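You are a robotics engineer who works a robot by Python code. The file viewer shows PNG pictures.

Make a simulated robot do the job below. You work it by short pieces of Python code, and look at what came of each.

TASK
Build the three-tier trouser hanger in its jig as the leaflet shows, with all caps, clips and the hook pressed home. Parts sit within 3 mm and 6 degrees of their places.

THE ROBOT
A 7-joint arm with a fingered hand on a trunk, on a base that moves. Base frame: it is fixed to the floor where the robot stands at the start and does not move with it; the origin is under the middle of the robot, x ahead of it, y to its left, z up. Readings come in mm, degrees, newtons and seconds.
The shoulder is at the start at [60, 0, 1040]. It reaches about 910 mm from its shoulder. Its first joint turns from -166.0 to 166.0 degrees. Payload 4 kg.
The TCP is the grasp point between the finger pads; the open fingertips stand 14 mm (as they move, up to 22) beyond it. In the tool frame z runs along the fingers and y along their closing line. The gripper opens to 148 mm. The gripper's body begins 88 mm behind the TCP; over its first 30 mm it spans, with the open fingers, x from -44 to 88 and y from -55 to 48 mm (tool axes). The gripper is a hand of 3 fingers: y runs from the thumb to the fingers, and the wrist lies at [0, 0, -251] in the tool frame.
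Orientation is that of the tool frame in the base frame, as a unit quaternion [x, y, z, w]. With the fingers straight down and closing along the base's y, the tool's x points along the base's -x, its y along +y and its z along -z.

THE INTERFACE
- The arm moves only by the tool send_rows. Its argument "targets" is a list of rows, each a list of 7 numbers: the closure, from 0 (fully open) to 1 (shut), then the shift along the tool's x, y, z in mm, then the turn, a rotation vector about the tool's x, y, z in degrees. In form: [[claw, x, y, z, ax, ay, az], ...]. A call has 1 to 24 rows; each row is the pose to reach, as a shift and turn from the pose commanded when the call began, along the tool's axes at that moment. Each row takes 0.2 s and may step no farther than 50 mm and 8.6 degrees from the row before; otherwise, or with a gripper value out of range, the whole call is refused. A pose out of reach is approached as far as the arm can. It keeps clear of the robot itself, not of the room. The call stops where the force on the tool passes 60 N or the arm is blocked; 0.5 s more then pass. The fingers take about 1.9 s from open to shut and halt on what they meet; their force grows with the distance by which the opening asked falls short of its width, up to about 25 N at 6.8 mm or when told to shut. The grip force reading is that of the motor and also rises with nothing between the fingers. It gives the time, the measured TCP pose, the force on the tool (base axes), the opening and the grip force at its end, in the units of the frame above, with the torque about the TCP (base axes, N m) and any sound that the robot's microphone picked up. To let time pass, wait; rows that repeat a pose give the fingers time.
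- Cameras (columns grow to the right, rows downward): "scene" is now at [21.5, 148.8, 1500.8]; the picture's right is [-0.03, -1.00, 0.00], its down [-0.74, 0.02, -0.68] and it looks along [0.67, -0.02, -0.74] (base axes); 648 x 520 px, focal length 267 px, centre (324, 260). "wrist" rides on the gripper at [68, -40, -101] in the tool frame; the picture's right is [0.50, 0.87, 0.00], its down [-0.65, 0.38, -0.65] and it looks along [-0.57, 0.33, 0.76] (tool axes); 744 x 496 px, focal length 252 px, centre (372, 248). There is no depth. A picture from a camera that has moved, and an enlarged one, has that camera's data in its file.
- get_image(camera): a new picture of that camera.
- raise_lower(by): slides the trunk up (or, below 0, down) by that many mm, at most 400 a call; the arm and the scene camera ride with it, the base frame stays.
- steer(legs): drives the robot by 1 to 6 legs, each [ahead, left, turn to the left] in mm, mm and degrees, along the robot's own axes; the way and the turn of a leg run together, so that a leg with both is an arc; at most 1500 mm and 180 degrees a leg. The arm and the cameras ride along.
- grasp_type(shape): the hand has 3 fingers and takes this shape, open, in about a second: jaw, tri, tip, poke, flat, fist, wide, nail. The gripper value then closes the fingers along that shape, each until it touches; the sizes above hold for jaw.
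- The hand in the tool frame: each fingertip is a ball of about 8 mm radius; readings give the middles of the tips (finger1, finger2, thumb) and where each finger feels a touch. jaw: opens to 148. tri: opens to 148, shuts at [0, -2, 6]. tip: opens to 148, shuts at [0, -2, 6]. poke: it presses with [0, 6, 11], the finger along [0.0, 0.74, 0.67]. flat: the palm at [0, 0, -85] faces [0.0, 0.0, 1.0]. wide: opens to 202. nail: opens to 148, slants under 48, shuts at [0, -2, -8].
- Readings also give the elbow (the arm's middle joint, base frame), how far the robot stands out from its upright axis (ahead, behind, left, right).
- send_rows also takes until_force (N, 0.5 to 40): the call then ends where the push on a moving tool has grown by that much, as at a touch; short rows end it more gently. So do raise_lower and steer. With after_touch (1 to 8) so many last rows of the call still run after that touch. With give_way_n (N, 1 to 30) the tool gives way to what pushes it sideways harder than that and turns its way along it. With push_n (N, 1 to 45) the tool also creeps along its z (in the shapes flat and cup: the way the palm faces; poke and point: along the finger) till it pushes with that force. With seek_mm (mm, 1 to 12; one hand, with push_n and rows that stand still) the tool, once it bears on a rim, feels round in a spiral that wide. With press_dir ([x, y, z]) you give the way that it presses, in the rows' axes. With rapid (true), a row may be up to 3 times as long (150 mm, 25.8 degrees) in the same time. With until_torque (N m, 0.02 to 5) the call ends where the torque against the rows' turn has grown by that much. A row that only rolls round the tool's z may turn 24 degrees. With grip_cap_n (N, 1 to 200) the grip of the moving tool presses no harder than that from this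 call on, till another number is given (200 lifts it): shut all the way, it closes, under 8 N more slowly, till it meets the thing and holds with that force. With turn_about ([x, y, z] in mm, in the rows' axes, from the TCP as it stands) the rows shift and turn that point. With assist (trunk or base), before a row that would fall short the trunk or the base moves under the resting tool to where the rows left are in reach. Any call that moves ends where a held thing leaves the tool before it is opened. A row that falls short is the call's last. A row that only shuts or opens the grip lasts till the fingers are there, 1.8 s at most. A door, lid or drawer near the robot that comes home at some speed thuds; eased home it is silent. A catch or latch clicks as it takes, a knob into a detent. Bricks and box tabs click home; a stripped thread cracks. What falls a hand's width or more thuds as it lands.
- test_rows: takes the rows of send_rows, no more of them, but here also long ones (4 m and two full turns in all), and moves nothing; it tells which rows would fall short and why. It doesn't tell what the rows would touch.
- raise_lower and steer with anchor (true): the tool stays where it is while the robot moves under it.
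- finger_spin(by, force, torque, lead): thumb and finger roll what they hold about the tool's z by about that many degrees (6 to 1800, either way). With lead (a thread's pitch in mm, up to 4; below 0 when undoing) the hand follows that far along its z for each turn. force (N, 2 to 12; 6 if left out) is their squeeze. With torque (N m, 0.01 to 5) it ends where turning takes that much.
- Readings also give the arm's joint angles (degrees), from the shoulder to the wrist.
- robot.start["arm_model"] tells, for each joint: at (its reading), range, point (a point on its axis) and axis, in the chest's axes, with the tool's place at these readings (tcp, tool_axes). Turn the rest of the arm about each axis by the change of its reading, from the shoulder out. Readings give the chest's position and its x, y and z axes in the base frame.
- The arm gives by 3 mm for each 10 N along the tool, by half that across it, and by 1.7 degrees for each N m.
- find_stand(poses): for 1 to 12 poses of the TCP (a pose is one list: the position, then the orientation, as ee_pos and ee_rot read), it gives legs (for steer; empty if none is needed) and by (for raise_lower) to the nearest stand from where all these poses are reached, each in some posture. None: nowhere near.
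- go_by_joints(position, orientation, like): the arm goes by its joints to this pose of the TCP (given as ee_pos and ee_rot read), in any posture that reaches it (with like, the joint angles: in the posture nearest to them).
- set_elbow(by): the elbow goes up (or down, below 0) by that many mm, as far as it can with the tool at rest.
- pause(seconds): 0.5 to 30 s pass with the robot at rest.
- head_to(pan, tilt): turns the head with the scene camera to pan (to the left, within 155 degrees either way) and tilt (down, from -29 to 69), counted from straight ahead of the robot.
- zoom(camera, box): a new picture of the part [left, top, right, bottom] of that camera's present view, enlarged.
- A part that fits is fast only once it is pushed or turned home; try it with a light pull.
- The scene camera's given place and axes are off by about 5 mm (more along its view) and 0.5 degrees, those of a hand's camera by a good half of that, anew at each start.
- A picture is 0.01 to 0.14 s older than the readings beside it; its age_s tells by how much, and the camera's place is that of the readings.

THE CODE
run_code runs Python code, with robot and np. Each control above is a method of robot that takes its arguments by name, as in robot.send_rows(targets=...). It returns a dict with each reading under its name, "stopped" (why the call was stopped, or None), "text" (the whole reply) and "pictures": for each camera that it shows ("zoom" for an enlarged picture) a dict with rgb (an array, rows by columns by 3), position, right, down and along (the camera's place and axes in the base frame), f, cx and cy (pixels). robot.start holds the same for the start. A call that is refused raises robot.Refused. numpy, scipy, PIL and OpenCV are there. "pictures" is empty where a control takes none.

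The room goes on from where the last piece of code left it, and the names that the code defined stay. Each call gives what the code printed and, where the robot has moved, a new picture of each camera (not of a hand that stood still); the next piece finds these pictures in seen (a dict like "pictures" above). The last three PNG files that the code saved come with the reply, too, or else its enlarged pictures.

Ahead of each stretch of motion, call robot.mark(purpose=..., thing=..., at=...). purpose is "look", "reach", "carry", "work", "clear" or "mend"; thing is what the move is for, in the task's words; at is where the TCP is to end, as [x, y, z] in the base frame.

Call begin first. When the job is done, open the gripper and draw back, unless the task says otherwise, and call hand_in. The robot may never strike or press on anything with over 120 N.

Request:
begin()

```text
The code runs in /workdir/runs/start0.
time: 0.0
ee_pos: [309.4, -247.5, 1056.9]
ee_rot: [0.0, 1.0, 0.0, -0.001]
ft_force: [0.1, 0.1, 0.0]
wrist_torque: [-0.02, -0.01, 0.01]
width: 147.9
grasp_force: 0.1
shape: jaw
fingertips: [[70.6, 40.9, 6.8], [-71.0, 41.1, 6.1], [0.8, -82.4, 5.8]]
joint angles: [-57.1, -32.1, -76.6, 109.3, -31.6, 80.6, -101.6]
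elbow: [-3.5, -162.4, 1330.8]
trunk travel left (down, up): [-475.0, 115.0]
robot x, y, heading: [-0.5, -2.8, -0.0]
stands out: [393.0, 285.0, 329.0, 338.0]
chest position: [0.7, -0.0, 1040.2]
chest axes: [[1.0, 0.0, 0.0], [0.0, 1.0, 0.0], [0.0, 0.0, 1.0]]
head pan, tilt: [-1.5, 47.5]
at 0 s; pictures: scene, wrist
```

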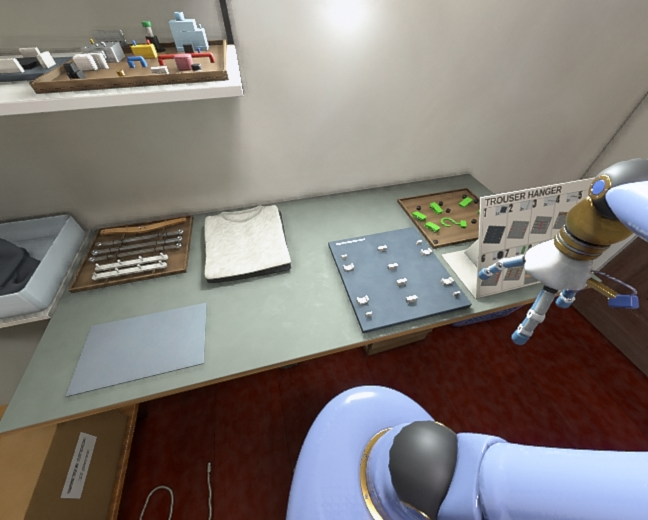

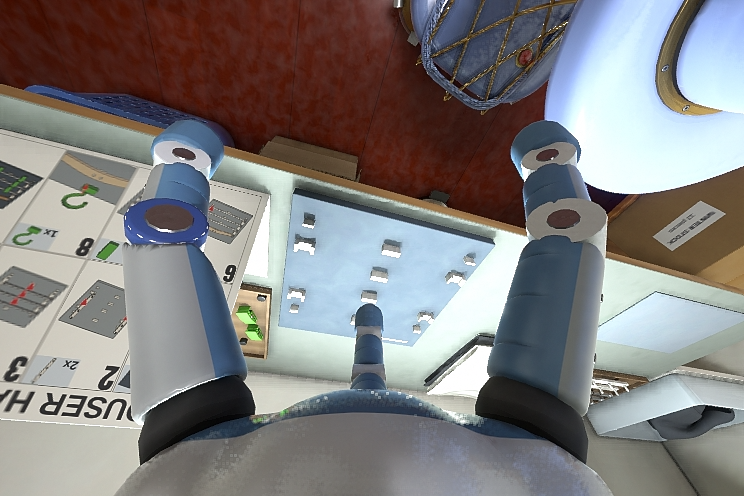

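```python
from PIL import Image
import os, json
print(robot.start.keys())
print(robot.start["arm_model"])
def save(p,name):
    Image.fromarray(np.asarray(p['rgb']).astype(np.uint8)).save(name)
def zm(cam,box,name=None):
    r=robot.zoom(camera=cam,box=box)
    p=r['pictures']['zoom']
    if name: save(p,name)
    return p
z1=zm('scene',[470,170,610,300],'z1.png')
z2=zm('scene',[320,215,480,340],'z2.png')
z3=zm('scene',[65,205,205,300],'z3.png')
print({k:v for k,v in z1.items() if k!='rgb'}, z1['rgb'].shape)
```

```text
dict_keys(['stopped', 'text', 'time', 'ee_pos', 'ee_rot', 'ft_force', 'wrist_torque', 'width', 'grasp_force', 'shape', 'fingertips', 'joint angles', 'elbow', 'trunk travel left (down, up)', 'robot x, y, heading', 'stands out', 'chest position', 'chest axes', 'head pan, tilt', 'pictures', 'arm_model'])
{'at': [-57.05, -32.14, -76.62, 109.26, -31.62, 80.59, -101.56], 'range': [[-164.0, 164.0], [-84.0, 118.0], [-147.0, 147.0], [2.0, 147.0], [-164.0, 164.0], [-115.0, 115.0], [-172.0, 172.0]], 'point': [[60.0, 0.0, -161.7], [60.0, 0.0, 0.2], [30.8, -45.1, 85.7], [-3.7, -163.5, 289.7], [97.5, -203.7, 303.5], [310.1, -247.1, 267.6], [310.2, -247.0, 197.6]], 'axis': [[0.0, 0.0, -1.0], [-0.8392, 0.5439, 0.0], [-0.2893, -0.4464, 0.8468], [0.2539, 0.8172, 0.5175], [0.9667, -0.1971, -0.1631], [0.1998, 0.9798, 0.0002], [0.0005, 0.0001, -1.0]], 'slides': [False, False, False, False, False, False, False], 'tcp': [310.2, -247.0, 17.0], 'tool_axes': [[-1.0, -0.0007, -0.0005], [-0.0007, 1.0, 0.0001], [0.0005, 0.0001, -1.0]]}
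{'position': array([  21.5,  148.8, 1500.8]), 'right': array([-0.0259, -0.9997,  0.    ]), 'down': array([-0.7375,  0.0191, -0.6751]), 'along': array([ 0.6749, -0.0175, -0.7377]), 'f': 1067.3, 'cx': -540.0, 'cy': 360.0, 'age_s': 0.048} (520, 648, 3)
at 0 s; pictures: z1.png, z2.png, z3.png
```

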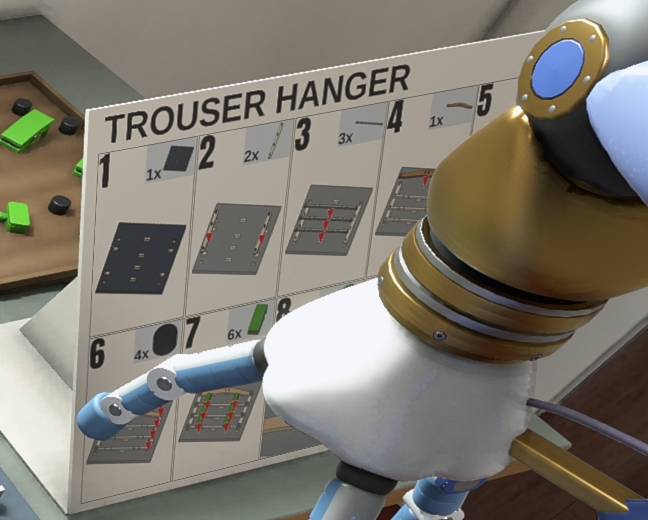

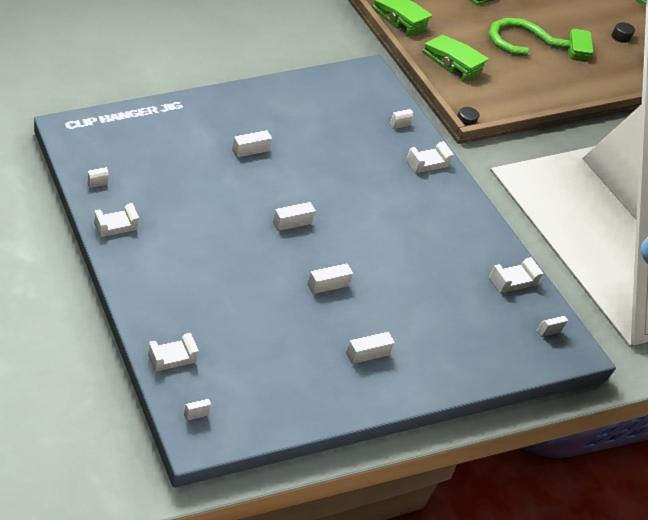

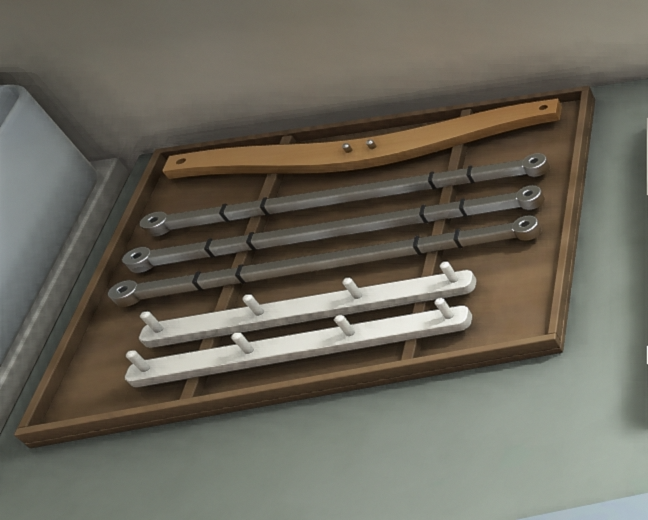

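```python
z1=zm('scene',[395,180,490,255],'z1.png')
z2=zm('wrist',[0,120,290,440])
Image.fromarray(np.rot90(z2['rgb'],2).astype(np.uint8)).save('z2.png')
z3=zm('scene',[478,195,548,251],'z3.png')
```

```text
at 0 s; pictures: z1.png, z2.png, z3.png
```

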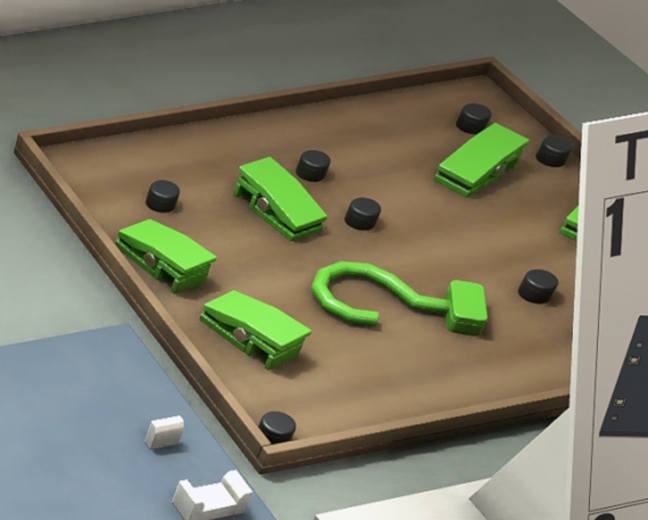

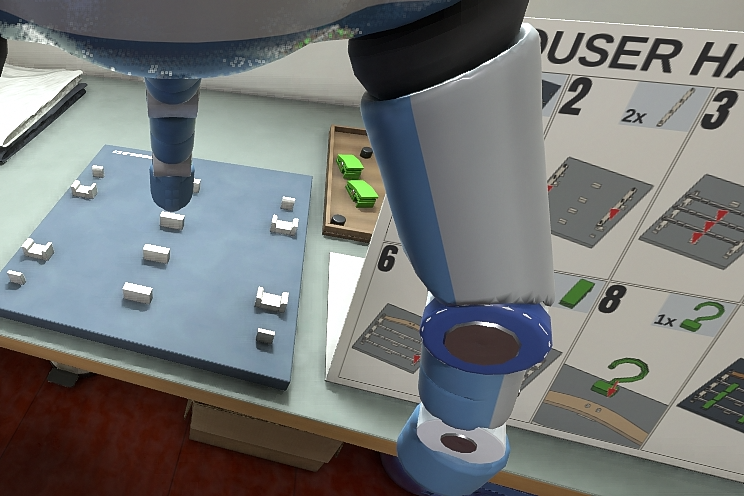

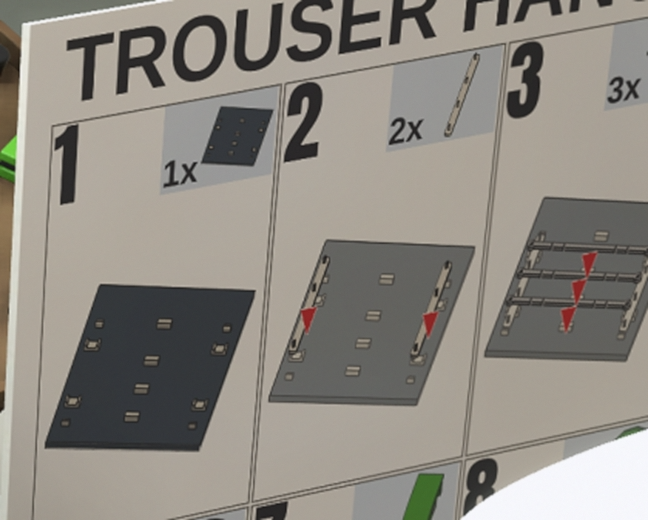

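```python
from scipy.spatial.transform import Rotation as Rot
import cv2
def ray(p,u,v):
    d=np.array(p['along'])+np.array(p['right'])*(u-p['cx'])/p['f']+np.array(p['down'])*(v-p['cy'])/p['f']
    return np.array(p['position'],float),d/np.linalg.norm(d)
def onz(p,u,v,z):
    o,d=ray(p,u,v); return o+d*(z-o[2])/d[2]
def tri(*obs):
    A=np.zeros((3,3));b=np.zeros(3);rs=[]
    for p,u,v in obs:
        o,d=ray(p,u,v);M=np.eye(3)-np.outer(d,d);A+=M;b+=M@o;rs.append((o,M))
    x=np.linalg.solve(A,b)
    return x,[float(np.linalg.norm(M@(x-o))) for o,M in rs]
def proj(p,X):
    d=np.array(X,float)-np.array(p['position']);z=d@np.array(p['along'])
    return np.array([p['cx']+p['f']*(d@np.array(p['right']))/z,p['cy']+p['f']*(d@np.array(p['down']))/z])
np.set_printoptions(precision=1,suppress=True)
S0=robot.start['pictures']['scene'];W0=robot.start['pictures']['wrist']
zj=zm('scene',[320,215,480,340])
zw=zm('wrist',[265,180,515,350],'z1.png')
print({k:v for k,v in zw.items() if k!='rgb'})
```

```text
{'position': array([ 241.7, -288.4, 1159.6]), 'right': array([-0.5,  0.9,  0. ]), 'down': array([0.7, 0.4, 0.7]), 'along': array([ 0.6,  0.3, -0.8]), 'f': 733.8, 'cx': 319.5, 'cy': 198.4, 'age_s': 0.018}
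at 0 s; pictures: z1.png
```

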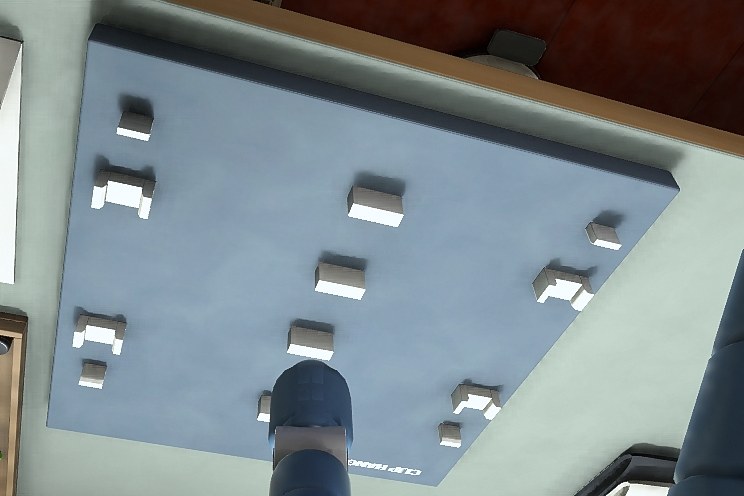

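```python
pairs={'nearR':((615,368),(88,39)),'nearL':((172,476),(680,189)),'farL':((34,118),(437,486)),'farR':((380,56),(47,426))}
for k,(a,b) in pairs.items():
    print(k,tri((zj,*a),(zw,*b)))
```

```text
nearR (array([ 448.4, -298.7,  833.8]), [3.4576510046964457, 3.4576510046965705])
nearL (array([373.8,  33.9, 828. ]), [3.1019896224475803, 3.101989622447515])
farL (array([725.9, 113.8, 829.7]), [3.268192291700639, 3.2681922917005672])
farR (array([ 795.9, -216.2,  834.9]), [3.053199790799494, 3.0531997907994133])
at 0 s; pictures: none, as the robot has not moved
```

```python
for k,uv in {'tray1':[(70,291),(186,272),(192,216),(99,227)],'tray2':[(398,200),(468,188),(434,247),(480,238)],'edge':[(0,431),(364,343),(540,298)],'back':[(88,222),(300,197),(470,174)],'leaf':[(476,297),(441,254),(540,281)],'mat':[(67,395),(204,362),(205,303),(92,325)],'shirt':[(205,281),(290,267),(276,205),(205,217)]}.items():
    print(k,[onz(S0,*q,818) for q in uv])
print(tri((S0,480,197),(W0,200,428)))
```

```text
tray1 [array([535.1, 932.3, 818. ]), array([603.9, 593.7, 818. ]), array([903.8, 665.5, 818. ]), array([ 843.9, 1008. ,  818. ])]
tray2 [array([ 993. , -199.7,  818. ]), array([1078.5, -542.2,  818. ]), array([ 699.8, -268.4,  818. ]), array([ 742.9, -455.5,  818. ])]
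edge [array([157.8, 854. , 818. ]), array([339.6,  32.5, 818. ]), array([ 471., -526.,  818.])]
back [array([ 876. , 1068.4,  818. ]), array([1026.7,  229. ,  818. ]), array([1201. , -600.5,  818. ])]
leaf [array([ 479.7, -331.2,  818. ]), array([ 664.2, -282.4,  818. ]), array([ 536. , -563.8,  818. ])]
mat [array([228.2, 753.1, 818. ]), array([298.9, 450.1, 818. ]), array([479.3, 496.8, 818. ]), array([413.4, 797. , 818. ])]
shirt [array([564.1, 520. , 818. ]), array([617. , 248.6, 818. ]), array([970.2, 329.5, 818. ]), array([895.8, 610.6, 818. ])]
(array([ 623.6, -288.2, 1081.3]), [2.098342333216965, 2.0983423332170945])
at 0 s; pictures: none, as the robot has not moved
```

```python
import time
TH=np.radians(12.7)
EU=np.array([np.cos(TH),np.sin(TH),0]);EV=np.array([-np.sin(TH),np.cos(TH),0]);EZ=np.array([0,0,1.])
def T2B(u,v,z): return u*EU+v*EV+z*EZ
def B2T(X): X=np.array(X,float); return np.array([X@EU,X@EV,X[2]])
def Rdown(ydir):
    y=np.array(ydir,float);y/=np.linalg.norm(y);z=np.array([0,0,-1.]);x=np.cross(y,z)
    return np.column_stack([x,y,z])
def pose(P,R): return [float(a) for a in P]+[float(a) for a in Rot.from_matrix(R).as_quat()]
for u,v in [(780,620),(880,620),(1000,620),(900,-500),(650,-218)]:
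    for yd in (EU,-EU):
        try:
            r=robot.find_stand(poses=[pose(T2B(u,v,835),Rdown(yd))])
            print(u,v,r['text'])
        except Exception as e: print(e)
z1=zm('wrist',[330,0,630,200],'z1.png')
z2=zm('scene',[0,330,260,520],'z2.png')
z3=zm('scene',[0,0,260,200],'z3.png')
```

```text
780 620 legs: [[225.0, 375.0, 0.0]]
by: 100.0
780 620 legs: [[225.0, 375.0, 0.0]]
by: 100.0
880 620 legs: [[300.0, 450.0, 0.0]]
by: 100.0
880 620 legs: [[300.0, 450.0, 0.0]]
by: 100.0
1000 620 legs: [[300.0, 600.0, 0.0], [0.0, 0.0, 15.0]]
by: 100.0
1000 620 legs: [[300.0, 600.0, 0.0], [0.0, 0.0, 15.0]]
by: 100.0
900 -500 legs: [[375.0, -225.0, 0.0], [0.0, 0.0, 30.0]]
by: 100.0
900 -500 legs: [[375.0, -225.0, 0.0], [0.0, 0.0, 30.0]]
by: 100.0
650 -218 legs: [[150.0, 0.0, 0.0]]
by: -100.0
650 -218 legs: [[150.0, 0.0, 0.0]]
by: -100.0
at 0 s; pictures: scene, wrist, z1.png, z2.png, z3.png
```

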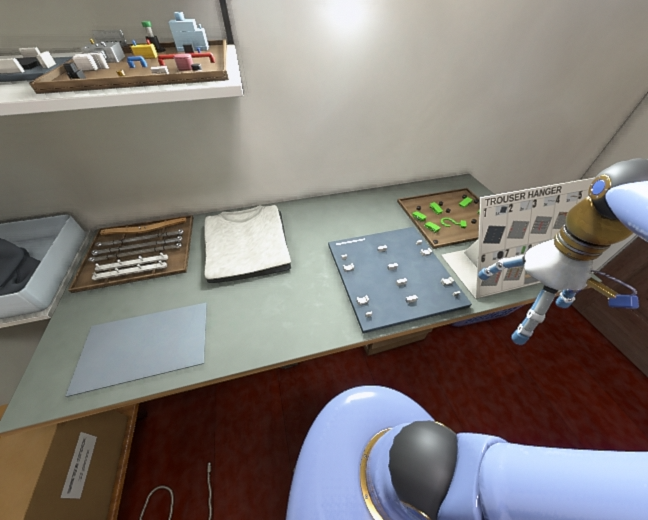

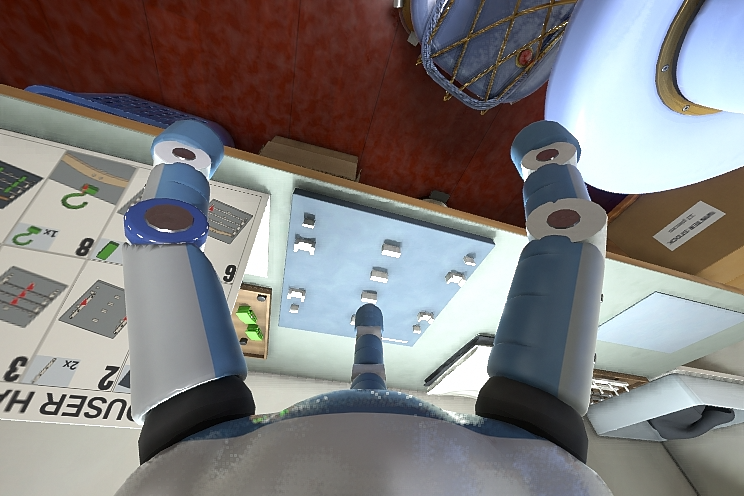

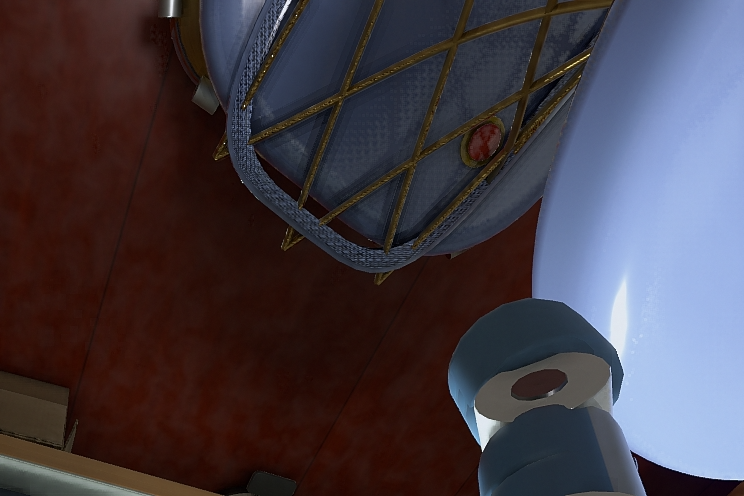

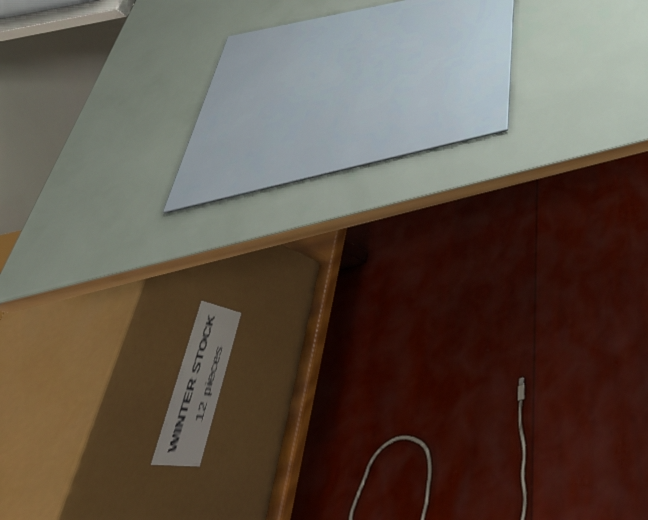

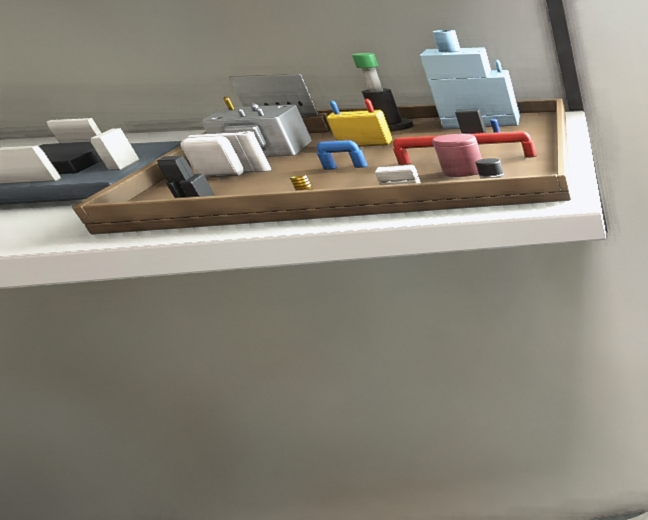

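```python
robot.mark(purpose="look",thing="floor on the way to the parts tray",at=[309,-247,1057])
r=robot.head_to(pan=65,tilt=62)
print(r['text'])
S1=robot.get_image(camera='scene')['pictures']['scene']
def onplane(p,u,v,n,c):
    o,d=ray(p,u,v); return o+d*(c-o@n)/(d@n)
print(B2T(onplane(S0,234,45,EU,1055)))
for z in (0,200,300,400):print(z,B2T(onz(S0,135,405,z)),B2T(onz(S0,122,520,z)))
```

```text
time: 1.8
ee_pos: [309.4, -247.5, 1056.9]
ee_rot: [0.0, 1.0, 0.0, -0.001]
ft_force: [0.3, -0.6, 0.7]
wrist_torque: [-0.01, 0.0, -0.02]
width: 147.9
grasp_force: 0.1
shape: jaw
fingertips: [[70.6, 40.9, 6.8], [-71.0, 41.1, 6.1], [0.8, -82.4, 5.8]]
joint angles: [-57.1, -32.1, -76.6, 109.3, -31.6, 80.6, -101.6]
elbow: [-3.5, -162.4, 1330.8]
trunk travel left (down, up): [-475.0, 115.0]
robot x, y, heading: [-0.5, -2.8, -0.0]
stands out: [393.0, 285.0, 291.0, 338.0]
chest position: [0.7, -0.0, 1040.2]
chest axes: [[1.0, 0.0, 0.0], [0.0, 1.0, 0.0], [0.0, 0.0, 1.0]]
head pan, tilt: [65.1, 62.0]
[1055.   152.6 1353.2]
0 [650.7 982.3   0. ] [207.5 941.4   0. ]
200 [571.1 870.1 200. ] [187.  834.6 200. ]
300 [531.4 814.  300. ] [176.8 781.3 300. ]
400 [491.6 757.9 400. ] [166.5 727.9 400. ]
at 2 s; pictures: scene, wrist
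```

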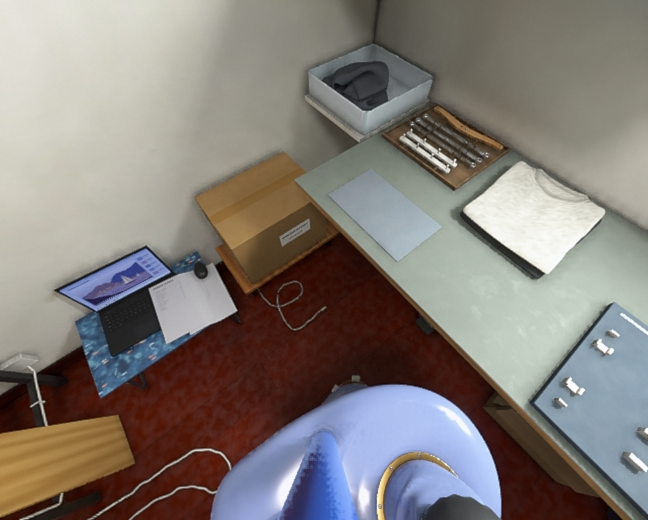

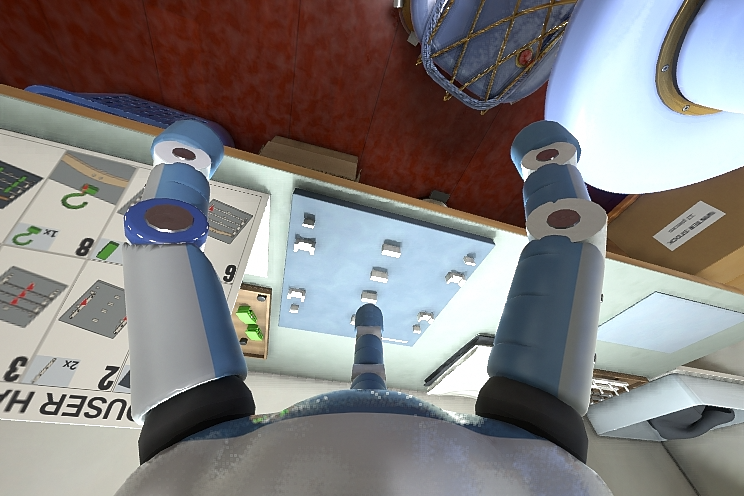

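```python
print({k:v for k,v in S1.items() if k!='rgb'})
for k,uv in {'foot':[(425,333),(418,322)],'box under':[(484,408),(560,485)],'pallet':[(246,294),(338,233)],'cable':[(295,330),(325,308),(260,292)],'laptoptable':[(238,322),(145,388)],'cable2':[(230,465),(195,450)],'wheel':[(355,377)]}.items():
    print(k,[B2T(onz(S1,*q,0)) for q in uv])
for k,uv in {'foot':[(440,193),(432,200)],'box':[(275,138),(358,155)],'basket':[(30,88),(220,125)]}.items():
    print('W',k,[B2T(onz(W0,*q,0)) for q in uv], [B2T(onz(W0,*q,250)) for q in uv])
for z in (0,150,250,350): print('base',z,[onz(W0,*q,z) for q in [(455,92),(430,65),(395,0),(410,35),(520,90)]])
print('chest'); 
for z in (800,850,900,950): print(z,[onz(W0,*q,z) for q in [(545,110),(570,170),(620,192),(700,180)]],[onz(S1,*q,z) for q in [(400,385),(470,410),(500,480),(300,420),(215,500)]])
z1=zm('scene',[370,90,520,200],'z1.png')
z2=zm('scene',[300,290,600,520],'z2.png')
```

```text
{'position': array([ -32.2,  210.8, 1482.1]), 'right': array([ 0.9, -0.4,  0. ]), 'down': array([-0.4, -0.8, -0.5]), 'along': array([ 0.2,  0.4, -0.9]), 'f': 266.8, 'cx': 324.0, 'cy': 260.0, 'age_s': 0.05}
foot [array([658.8, 139.2,   0. ]), array([673.5, 204.8,   0. ])]
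box under [array([ 615.1, -282. ,    0. ]), array([ 632.7, -664.9,    0. ])]
pallet [array([ -6. , 938.5,   0. ]), array([694.7, 942. ,   0. ])]
cable [array([102.5, 588.6,   0. ]), array([310.6, 586.8,   0. ]), array([ 65.9, 899. ,   0. ])]
laptoptable [array([-124.9,  820.2,    0. ]), array([-657.8,  809.7,    0. ])]
cable2 [array([-469. ,  272.4,    0. ]), array([-569.2,  419.1,    0. ])]
wheel [array([209.1, 205.5,   0. ])]
W foot [array([669.8, 185.2,   0. ]), array([719. , 164.2,   0. ])] [array([562.6,  73.2, 250. ]), array([601.2,  56.7, 250. ])]
W box [array([ 642.6, -637.5,    0. ]), array([ 606.3, -267.3,    0. ])] [array([ 541.2, -572.2,  250. ]), array([ 512.7, -281.7,  250. ])]
W basket [array([  734.4, -1568.1,     0. ]), array([ 657.5, -865.5,    0. ])] [array([  613.3, -1302.1,   250. ]), array([ 552.9, -751. ,  250. ])]
base 0 [array([236.5,  88.8,   0. ]), array([217.3, -51.9,   0. ]), array([ 137.6, -261. ,    0. ]), array([ 184.8, -166.8,    0. ]), array([103.1, 306.5,   0. ])]
base 150 [array([237.2,  40. , 150. ]), array([220.5, -82.5, 150. ]), array([ 151.1, -264.6,  150. ]), array([ 192.1, -182.6,  150. ]), array([121.1, 229.6, 150. ])]
base 250 [array([237.7,   7.5, 250. ]), array([ 222.6, -102.9,  250. ]), array([ 160.1, -266.9,  250. ]), array([ 197. , -193.1,  250. ]), array([133. , 178.3, 250. ])]
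base 350 [array([238.1, -25.1, 350. ]), array([ 224.7, -123.3,  350. ]), array([ 169. , -269.3,  350. ]), array([ 201.9, -203.5,  350. ]), array([145., 127., 350.])]
chest
800 [array([197.5, -57.9, 800. ]), array([230.3,  45.7, 800. ]), array([212.9, 148.7, 800. ]), array([140.6, 233.3, 800. ])] [array([142.3, 168.2, 800. ]), array([256.4,  59.5, 800. ]), array([230.7, -64.1, 800. ]), array([-94.6, 201.5, 800. ]), array([-297.1,  147.2,  800. ])]
850 [array([203.7, -89.9, 850. ]), array([231.9,  -0.8, 850. ]), array([216.9,  87.9, 850. ]), array([154.6, 160.8, 850. ])] [array([129.5, 171.3, 850. ]), array([235.2,  70.6, 850. ]), array([211.4, -43.9, 850. ]), array([-90. , 202.1, 850. ]), array([-277.7,  151.9,  850. ])]
900 [array([ 209.8, -122. ,  900. ]), array([233.5, -47.2, 900. ]), array([220.9,  27.1, 900. ]), array([168.7,  88.2, 900. ])] [array([116.7, 174.4, 900. ]), array([214.1,  81.7, 900. ]), array([192.2, -23.8, 900. ]), array([-85.5, 202.8, 900. ]), array([-258.3,  156.5,  900. ])]
950 [array([ 215.9, -154. ,  950. ]), array([235.1, -93.7, 950. ]), array([224.9, -33.6, 950. ]), array([182.8,  15.7, 950. ])] [array([103.9, 177.6, 950. ]), array([192.9,  92.7, 950. ]), array([172.9,  -3.6, 950. ]), array([-80.9, 203.5, 950. ]), array([-238.9,  161.2,  950. ])]
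at 2 s; pictures: z1.png, z2.png
```

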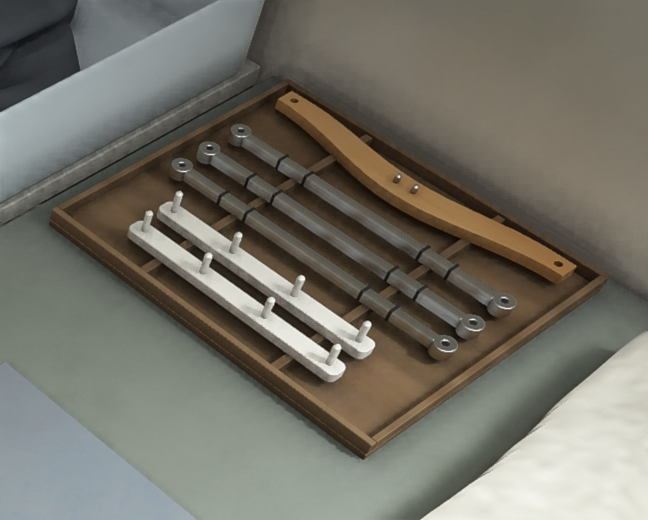

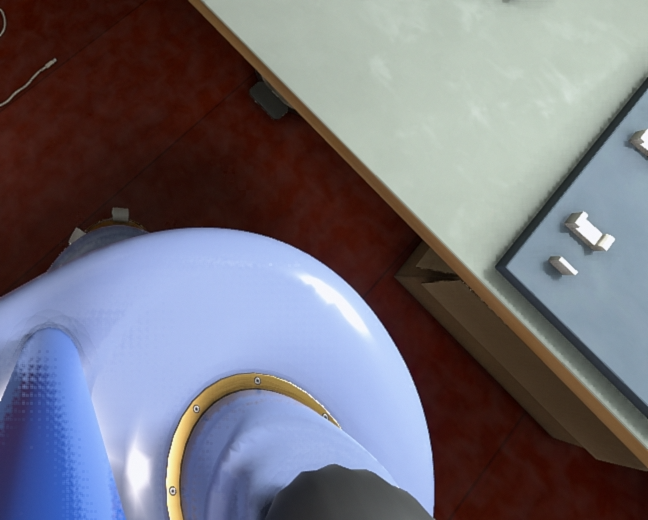

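```python
for u in (600,700,750,800,850,900,950,1000,1050):
    r=robot.find_stand(poses=[pose(T2B(u,100,835),Rdown(EU))])
    print(u,r['text'].replace('\n',' '))
ps=[pose(T2B(790,640,835),Rdown(EU)),pose(T2B(990,620,835),Rdown(EU)),pose(T2B(550,-350,850),Rdown(EV)),pose(T2B(550,-85,850),Rdown(EV)),pose(T2B(450,-218,850),Rdown(EU))]
print(robot.find_stand(poses=ps)['text'])
print(robot.find_stand(poses=[ps[0]]+ps[2:])['text'])
zA=zm('scene',[395,100,515,196],'z1.png')
```

```text
600 legs: [[75.0, 0.0, 0.0]] by: 0.0
700 legs: [[150.0, 0.0, 0.0]] by: 100.0
750 legs: [[150.0, 150.0, 0.0]] by: 100.0
800 legs: [[225.0, 75.0, 0.0]] by: 100.0
850 legs: [[300.0, 75.0, 0.0]] by: 100.0
900 legs: [[300.0, 150.0, 0.0]] by: 100.0
950 legs: [[375.0, 75.0, 0.0]] by: 100.0
1000 legs: [[375.0, 225.0, 0.0]] by: 100.0
1050 legs: [[375.0, 225.0, 0.0]] by: 100.0
legs: None
by: None
legs: [[300.0, 300.0, 0.0]]
by: 100.0
at 2 s; pictures: scene, wrist, z1.png
```

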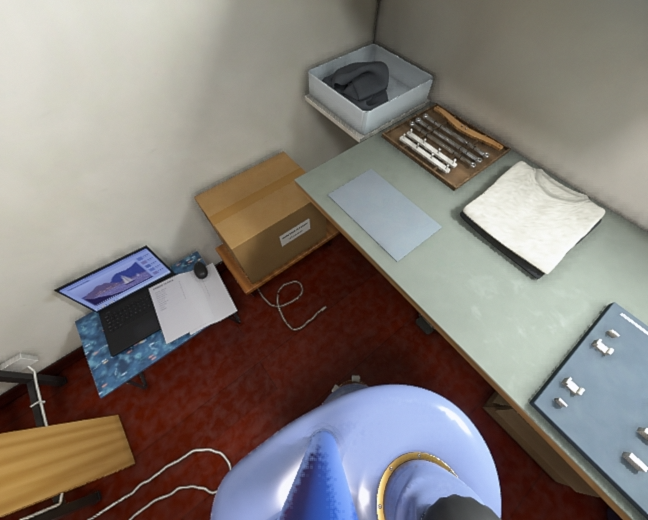

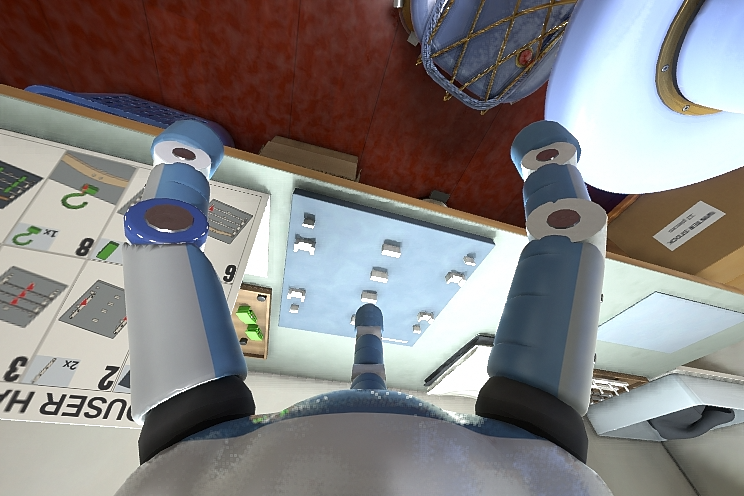

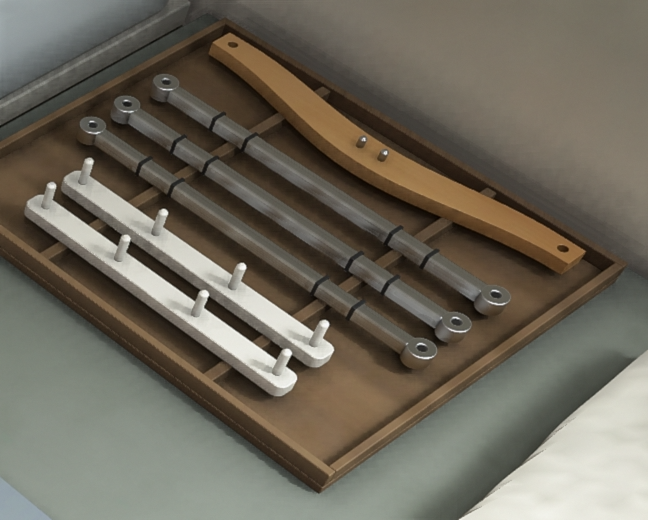

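```python
def show(name,pts): 
    print(name,[np.round(B2T(x),1).tolist() for x in pts])
P1=[onz(zA,*q,850) for q in [(50,184),(125,237),(203,292),(286,351)]];show('rail1 pins',P1);print(np.linalg.norm(np.diff(P1,axis=0),axis=1))
P2=[onz(zA,*q,850) for q in [(88,160),(163,211),(241,265),(324,322)]];show('rail2 pins',P2);print(np.linalg.norm(np.diff(P2,axis=0),axis=1))
for a in [[(92,124),(421,347)],[(126,103),(456,321)],[(165,81),(495,294)],[(232,44),(562,248)]]:
    P=[onz(zA,*q,835) for q in a];show('rod',P);print(np.linalg.norm(P[1]-P[0]))
show('rests',[onz(zj,*q,848) for q in [(371,340),(331,271),(295,209),(252,137)]])
show('cradles',[onz(zj,*q,840) for q in [(173,350),(116,219),(516,272),(430,156)]])
show('stops',[onz(zj,*q,842) for q in [(197,405),(97,173),(553,321),(402,114)]])
zt=zm('scene',[0,0,100,80]) 
```

```text
rail1 pins [[761.1, 709.2, 850.0], [762.0, 643.0, 850.0], [763.0, 577.6, 850.0], [763.7, 511.4, 850.0]]
[66.3 65.4 66.2]
rail2 pins [[798.9, 710.9, 850.0], [800.4, 645.1, 850.0], [801.1, 579.5, 850.0], [802.2, 513.6, 850.0]]
[65.8 65.6 65.9]
rod [[848.0, 748.0, 835.0], [851.5, 469.0, 835.0]]
279.01750697042064
rod [[884.1, 749.4, 835.0], [888.1, 470.0, 835.0]]
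279.4539341217824
rod [[924.7, 749.6, 835.0], [928.5, 470.1, 835.0]]
279.4839527549073
rod [[995.9, 749.1, 835.0], [999.9, 470.0, 835.0]]
279.13810547029937
rests [[425.8, -219.3, 848.0], [491.4, -218.9, 848.0], [556.8, -218.3, 848.0], [642.1, -216.6, 848.0]]
cradles [[457.7, -79.7, 840.0], [588.5, -78.0, 840.0], [460.8, -361.7, 840.0], [590.6, -359.3, 840.0]]
stops [[409.0, -79.7, 842.0], [639.4, -77.4, 842.0], [411.6, -361.6, 842.0], [641.9, -359.4, 842.0]]
at 2 s; pictures: 042_zoom.png
```

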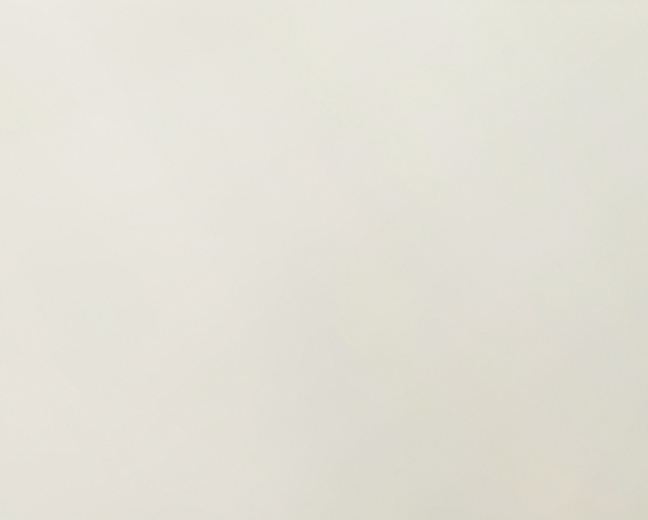

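```python
def zrot(box,name):
    p=zm('wrist',box); Image.fromarray(np.rot90(p['rgb'],2).astype(np.uint8)).save(name); return p
zrot([0,135,150,265],'z1.png');zrot([0,255,140,345],'z2.png');zrot([190,185,280,255],'z3.png')
```

```text
at 2 s; pictures: z1.png, z2.png, z3.png
```

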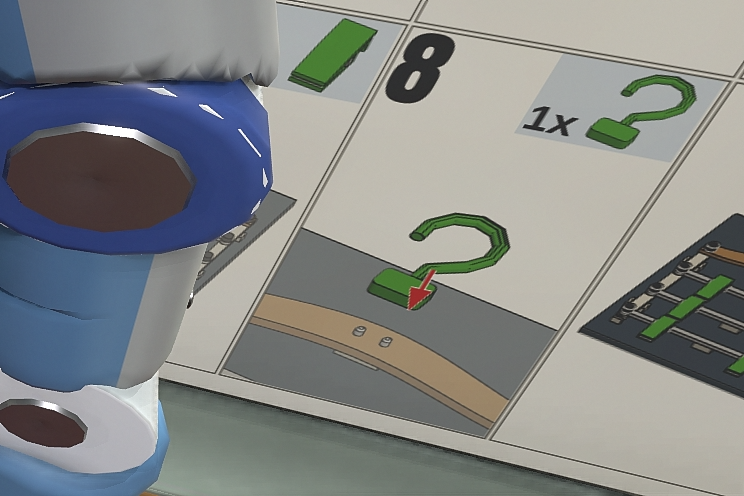

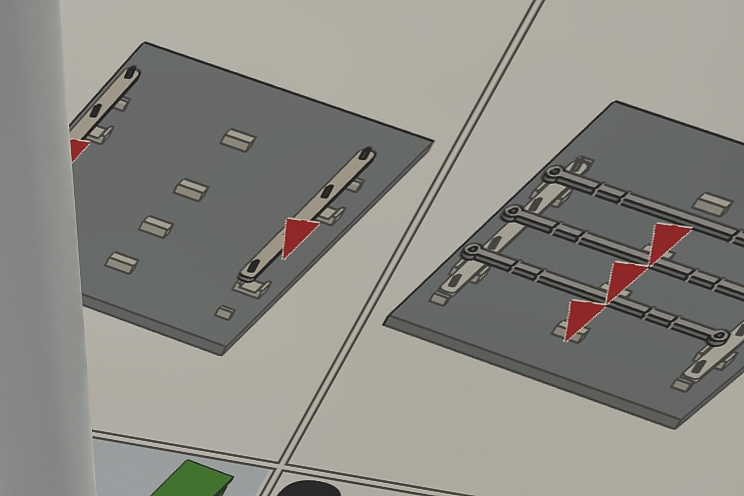

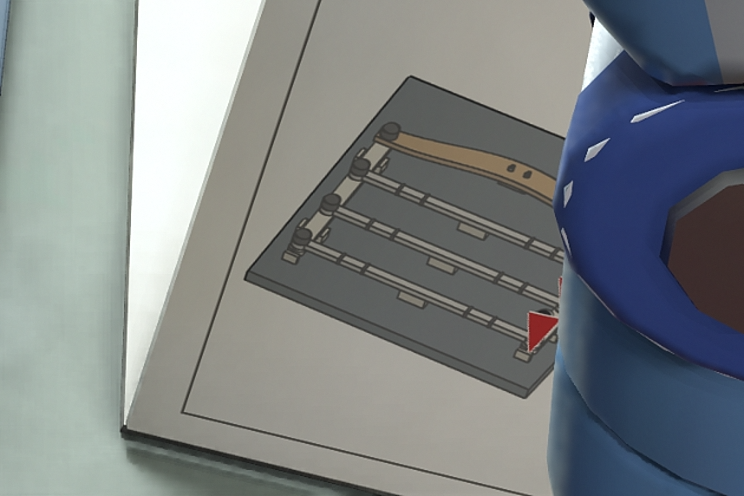

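```python
print('shelf',B2T(onz(S0,240,78,1353)),B2T(onz(S0,0,101,1353)),B2T(onplane(S0,243,95,EU,onz(S0,240,78,1353)@EU)))
print('bin',tri((S0,70,213),(S1,432,74)), B2T(tri((S0,70,213),(S1,432,74))[0]))
AM=robot.start['arm_model']
def fk(q,chest=None):
    R=np.eye(3);t=np.zeros(3);pts=[]
    for i in range(7):
        a=np.array(AM['axis'][i]);p=np.array(AM['point'][i]);pts.append(R@p+t)
        Ri=Rot.from_rotvec(a/np.linalg.norm(a)*np.radians(q[i]-AM['at'][i])).as_matrix()
        t=t+R@(p-Ri@p);R=R@Ri
    return R@np.array(AM['tcp'])+t,R@np.array(AM['tool_axes']).T,pts
ST={'last':robot.start}
def upd(r):
    if 'ee_pos' in r: ST['last']=r
    return r
def cur():
    r=ST['last'];return np.array(r['ee_pos'],float),Rot.from_quat(r['ee_rot']).as_matrix()
def Rpsi(psi,tilt=0,tilt_az=0):
    a=np.radians(psi);R=Rdown(np.cos(a)*EU+np.sin(a)*EV)
    if tilt:
        b=np.radians(tilt_az);d=np.cos(b)*EU+np.sin(b)*EV
        R=Rot.from_rotvec(np.cross(-EZ,d)*np.radians(tilt)).as_matrix()@R
    return R
def psi_of(R):
    y=B2T(R[:,1]);return np.degrees(np.arctan2(y[1],y[0]))
def brief(r):
    P=np.array(r['ee_pos']);R=Rot.from_quat(r['ee_rot']).as_matrix()
    print('t',r['time'],'stop:',r['stopped'],'| uvz',B2T(P),'psi %.1f'%psi_of(R),'zax',np.round(B2T(R[:,2])*57.3,1)[:2],'| F',B2T(r['ft_force']),'Tq',[round(float(a),2) for a in B2T(r['wrist_torque'])],'w',r['width'],'g',r['grasp_force'])
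    print('   q',r['joint angles'],'elbow',B2T(r['elbow']),'chest',B2T(r['chest position']),'tips',r['fingertips'])
    known=('time','ee_pos','ee_rot','ft_force','wrist_torque','width','grasp_force','shape','fingertips','joint angles','elbow','trunk travel','robot x','stands out','chest','head pan')
    for l in r['text'].split('\n'):
        if not l.startswith(known): print('   >',l)
def torows(plist,P0=None,R0=None):
    if P0 is None: P0,R0=cur()
    rows=[]
    for c,P,R in plist:
        rv=Rot.from_matrix(R0.T@R).as_rotvec(degrees=True)
        rows.append([float(np.clip(c,0,1))]+[float(a) for a in R0.T@(np.array(P)-P0)]+[float(a) for a in rv])
    return rows
print(fk(robot.start['joint angles'])[0])
```

```text
shelf [ 704.   149.2 1353. ] [ 661.1  538.9 1353. ] [ 704.   149.9 1323. ]
bin (array([ 855.4, 1085.6,  881.7]), [3.0610010420080225, 3.0610010420079448]) [1073.1  871.   881.7]
[ 310.3 -246.4   16.9]
at 2 s; pictures: none, as the robot has not moved
```

```python
robot.mark(purpose="reach",thing="first side rail",at=[float(a) for a in T2B(762,610,835)])
r=upd(robot.raise_lower(by=115,anchor=True));brief(r)
r=upd(robot.head_to(pan=5,tilt=45));print(r['text'])
S2=robot.get_image(camera='scene')['pictures']['scene']
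zs2=zm('scene',[0,20,320,260],'z1.png')
zl=zm('scene',[490,200,648,330],'z2.png')
```

```text
t 4.0 stop: None | uvz [ 247.5 -309.2 1054.7] psi 77.4 zax [-0.1  0. ] | F [0.  0.5 0.2] Tq [0.02, -0.01, -0.04] w 147.9 g 0.0
   q [-65.6, -35.5, -91.7, 122.0, -40.3, 63.5, -95.8] elbow [ -31.5 -189.4 1426.2] chest [  -0.2   -0.5 1152.2] tips [[70.6, 40.9, 6.8], [-71.0, 41.1, 6.1], [0.8, -82.4, 5.8]]
time: 5.7
ee_pos: [309.5, -247.4, 1055.1]
ee_rot: [0.0, 1.0, 0.0, -0.001]
ft_force: [0.0, 0.7, -1.0]
wrist_torque: [-0.03, 0.01, -0.04]
width: 147.9
grasp_force: 0.1
shape: jaw
fingertips: [[70.6, 40.9, 6.8], [-71.0, 41.1, 6.1], [0.8, -82.4, 5.8]]
joint angles: [-65.5, -35.4, -91.6, 122.0, -40.3, 63.5, -95.8]
elbow: [13.6, -190.7, 1428.0]
trunk travel left (down, up): [-590.0, 0.0]
robot x, y, heading: [-0.5, -2.8, -0.0]
stands out: [393.0, 285.0, 334.0, 338.0]
chest position: [-0.1, -0.5, 1152.2]
chest axes: [[1.0, 0.0, 0.0], [0.0, 1.0, 0.0], [0.0, 0.0, 1.0]]
head pan, tilt: [5.0, 45.1]
at 6 s; pictures: scene, wrist, z1.png, z2.png
```

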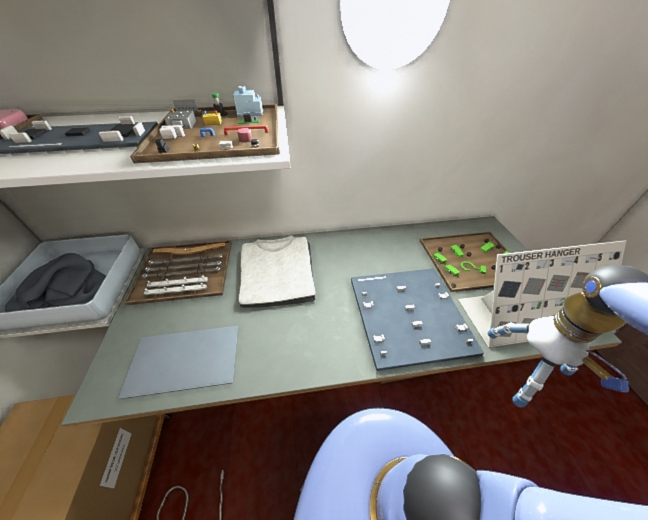

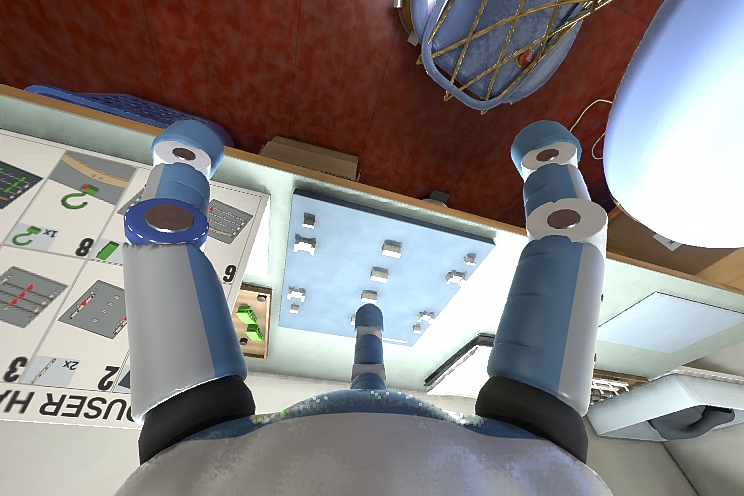

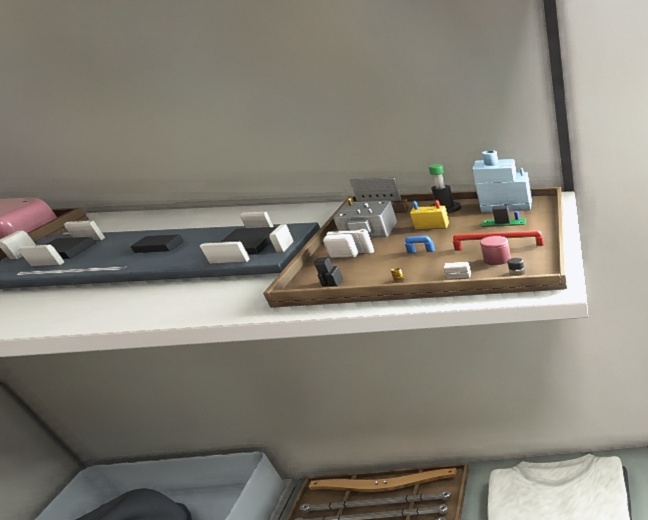

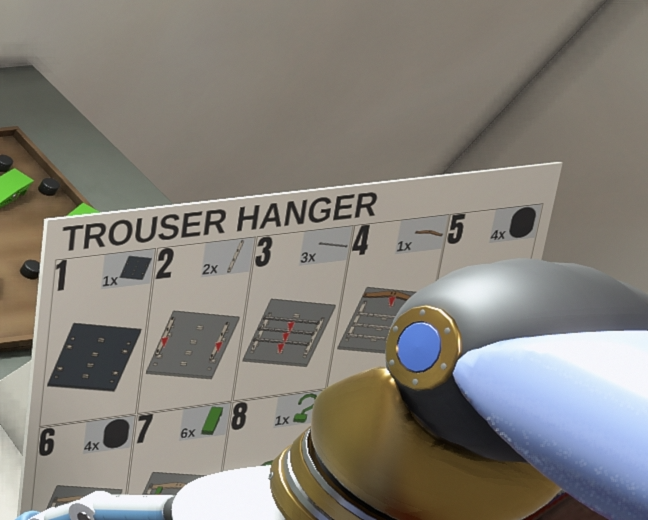

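```python
X,e=tri((S0,243.3,95.7),(zs2,587,317));print('shelf front bottom',B2T(X),e)
X2,e=tri((S0,234,45),(zs2,575,191));print('shelf back top',B2T(X2),e)
print(B2T(onz(zs2,0,356,X[2])),B2T(onz(zs2,587,317,X[2])))
X,e=tri((S0,480.3,197),(zl,45,218));print('leaflet top left',B2T(X),e)
print('leaf top right',B2T(onz(zl,561,162,X[2])))
X,e=tri((S2,64,424),(S1,294,179));print('table corner',B2T(X),e)
zt=zm('scene',[415,225,515,300],'z1.png')
zb=zm('wrist',[380,0,744,250],'z2.png')
```

```text
shelf front bottom [ 618.3  148.8 1345.3] [0.38701439191797815, 0.38701439191786047]
shelf back top [1035.4  150.7 1356.2] [1.6140833414435618, 1.6140833414436484]
[ 612.5  720.2 1345.3] [ 618.3  149.2 1345.3]
leaflet top left [ 535.7 -411.8 1090.2] [1.3612037946412856, 1.3612037946414828]
leaf top right [ 539.5 -833.3 1090.2]
table corner [331.  785.  834.8] [0.791414090698604, 0.7914140906986663]
at 6 s; pictures: z1.png, z2.png
```

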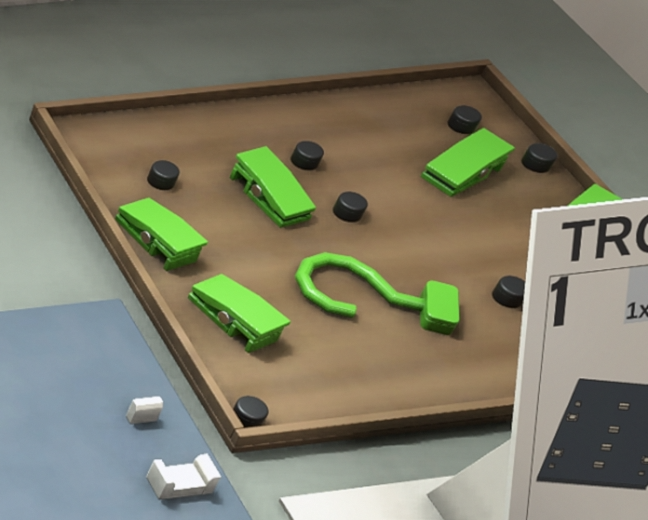

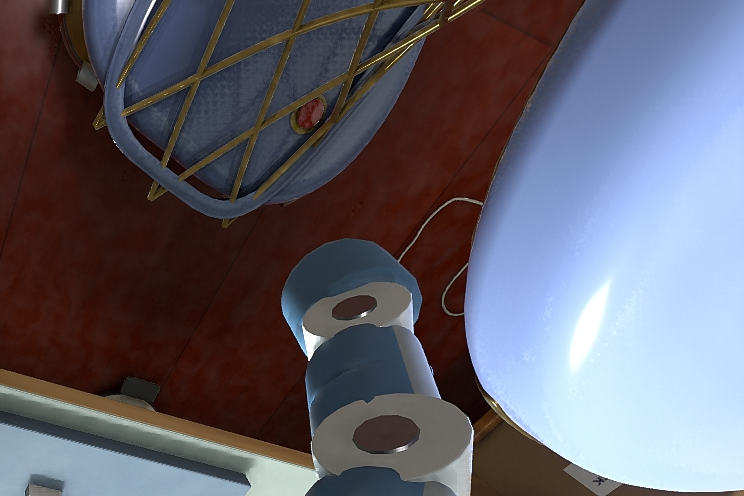

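```python
for u in (1075,1100,1150,1200,1300):
    r=robot.find_stand(poses=[pose(T2B(u,0,835),Rdown(EU))])
    print(u,r['text'].replace('\n',' '))
W2=robot.get_image(camera='wrist')['pictures']['wrist']
def rprof(p,pts,z0):
    out=[]
    for dz in (-150,-175,-200,-225,-250,-275,-300,-325):
        out.append(min(np.hypot(*(onz(p,*q,z0+dz)[:2]-[60,0])) for q in pts))
    return np.array(out)
print(rprof(W0,[(575,0),(558,40),(548,80),(545,110),(552,140),(570,170),(620,192),(700,180)],1040))
print(rprof(W2,[(668,0),(640,50),(620,90),(608,130),(604,160),(612,195),(640,225),(700,245)],1152))
for k,q in {'c1':(163,170),'c2':(307,150),'c3':(350,201),'c4':(464,114),'c5':(539,153),'c6':(509,286),'c7':(251,406),'k1':(160,222),'k2':(238,303),'k3':(275,182),'k4':(470,155),'k5':(595,198),'hook':(441,300)}.items():
    print(k,B2T(onz(zt,*q,835)))
```

```text
1075 legs: [[375.0, 225.0, 0.0]] by: 0.0
1100 legs: None by: None
1150 legs: None by: None
1200 legs: None by: None
1300 legs: None by: None
[147.5 170.6 156.7 142.4 128.2 114.   99.9  86. ]
[162.9 169.6 166.6 145.6 124.6 103.7  82.9  62.2]
c1 [ 833.1 -462.   835. ]
c2 [ 839.  -567.2  835. ]
c3 [ 788.2 -570.3  835. ]
c4 [ 859.5 -693.1  835. ]
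c5 [ 815.3 -720.7  835. ]
c6 [ 702.8 -629.1  835. ]
c7 [ 632.9 -423.8  835. ]
k1 [ 786.1 -438.3  835. ]
k2 [ 711.7 -454.8  835. ]
k3 [ 812.  -530.4  835. ]
k4 [ 819.6 -673.5  835. ]
k5 [ 769.5 -731.1  835. ]
hook [ 697.3 -580.5  835. ]
at 6 s; pictures: scene, wrist
```

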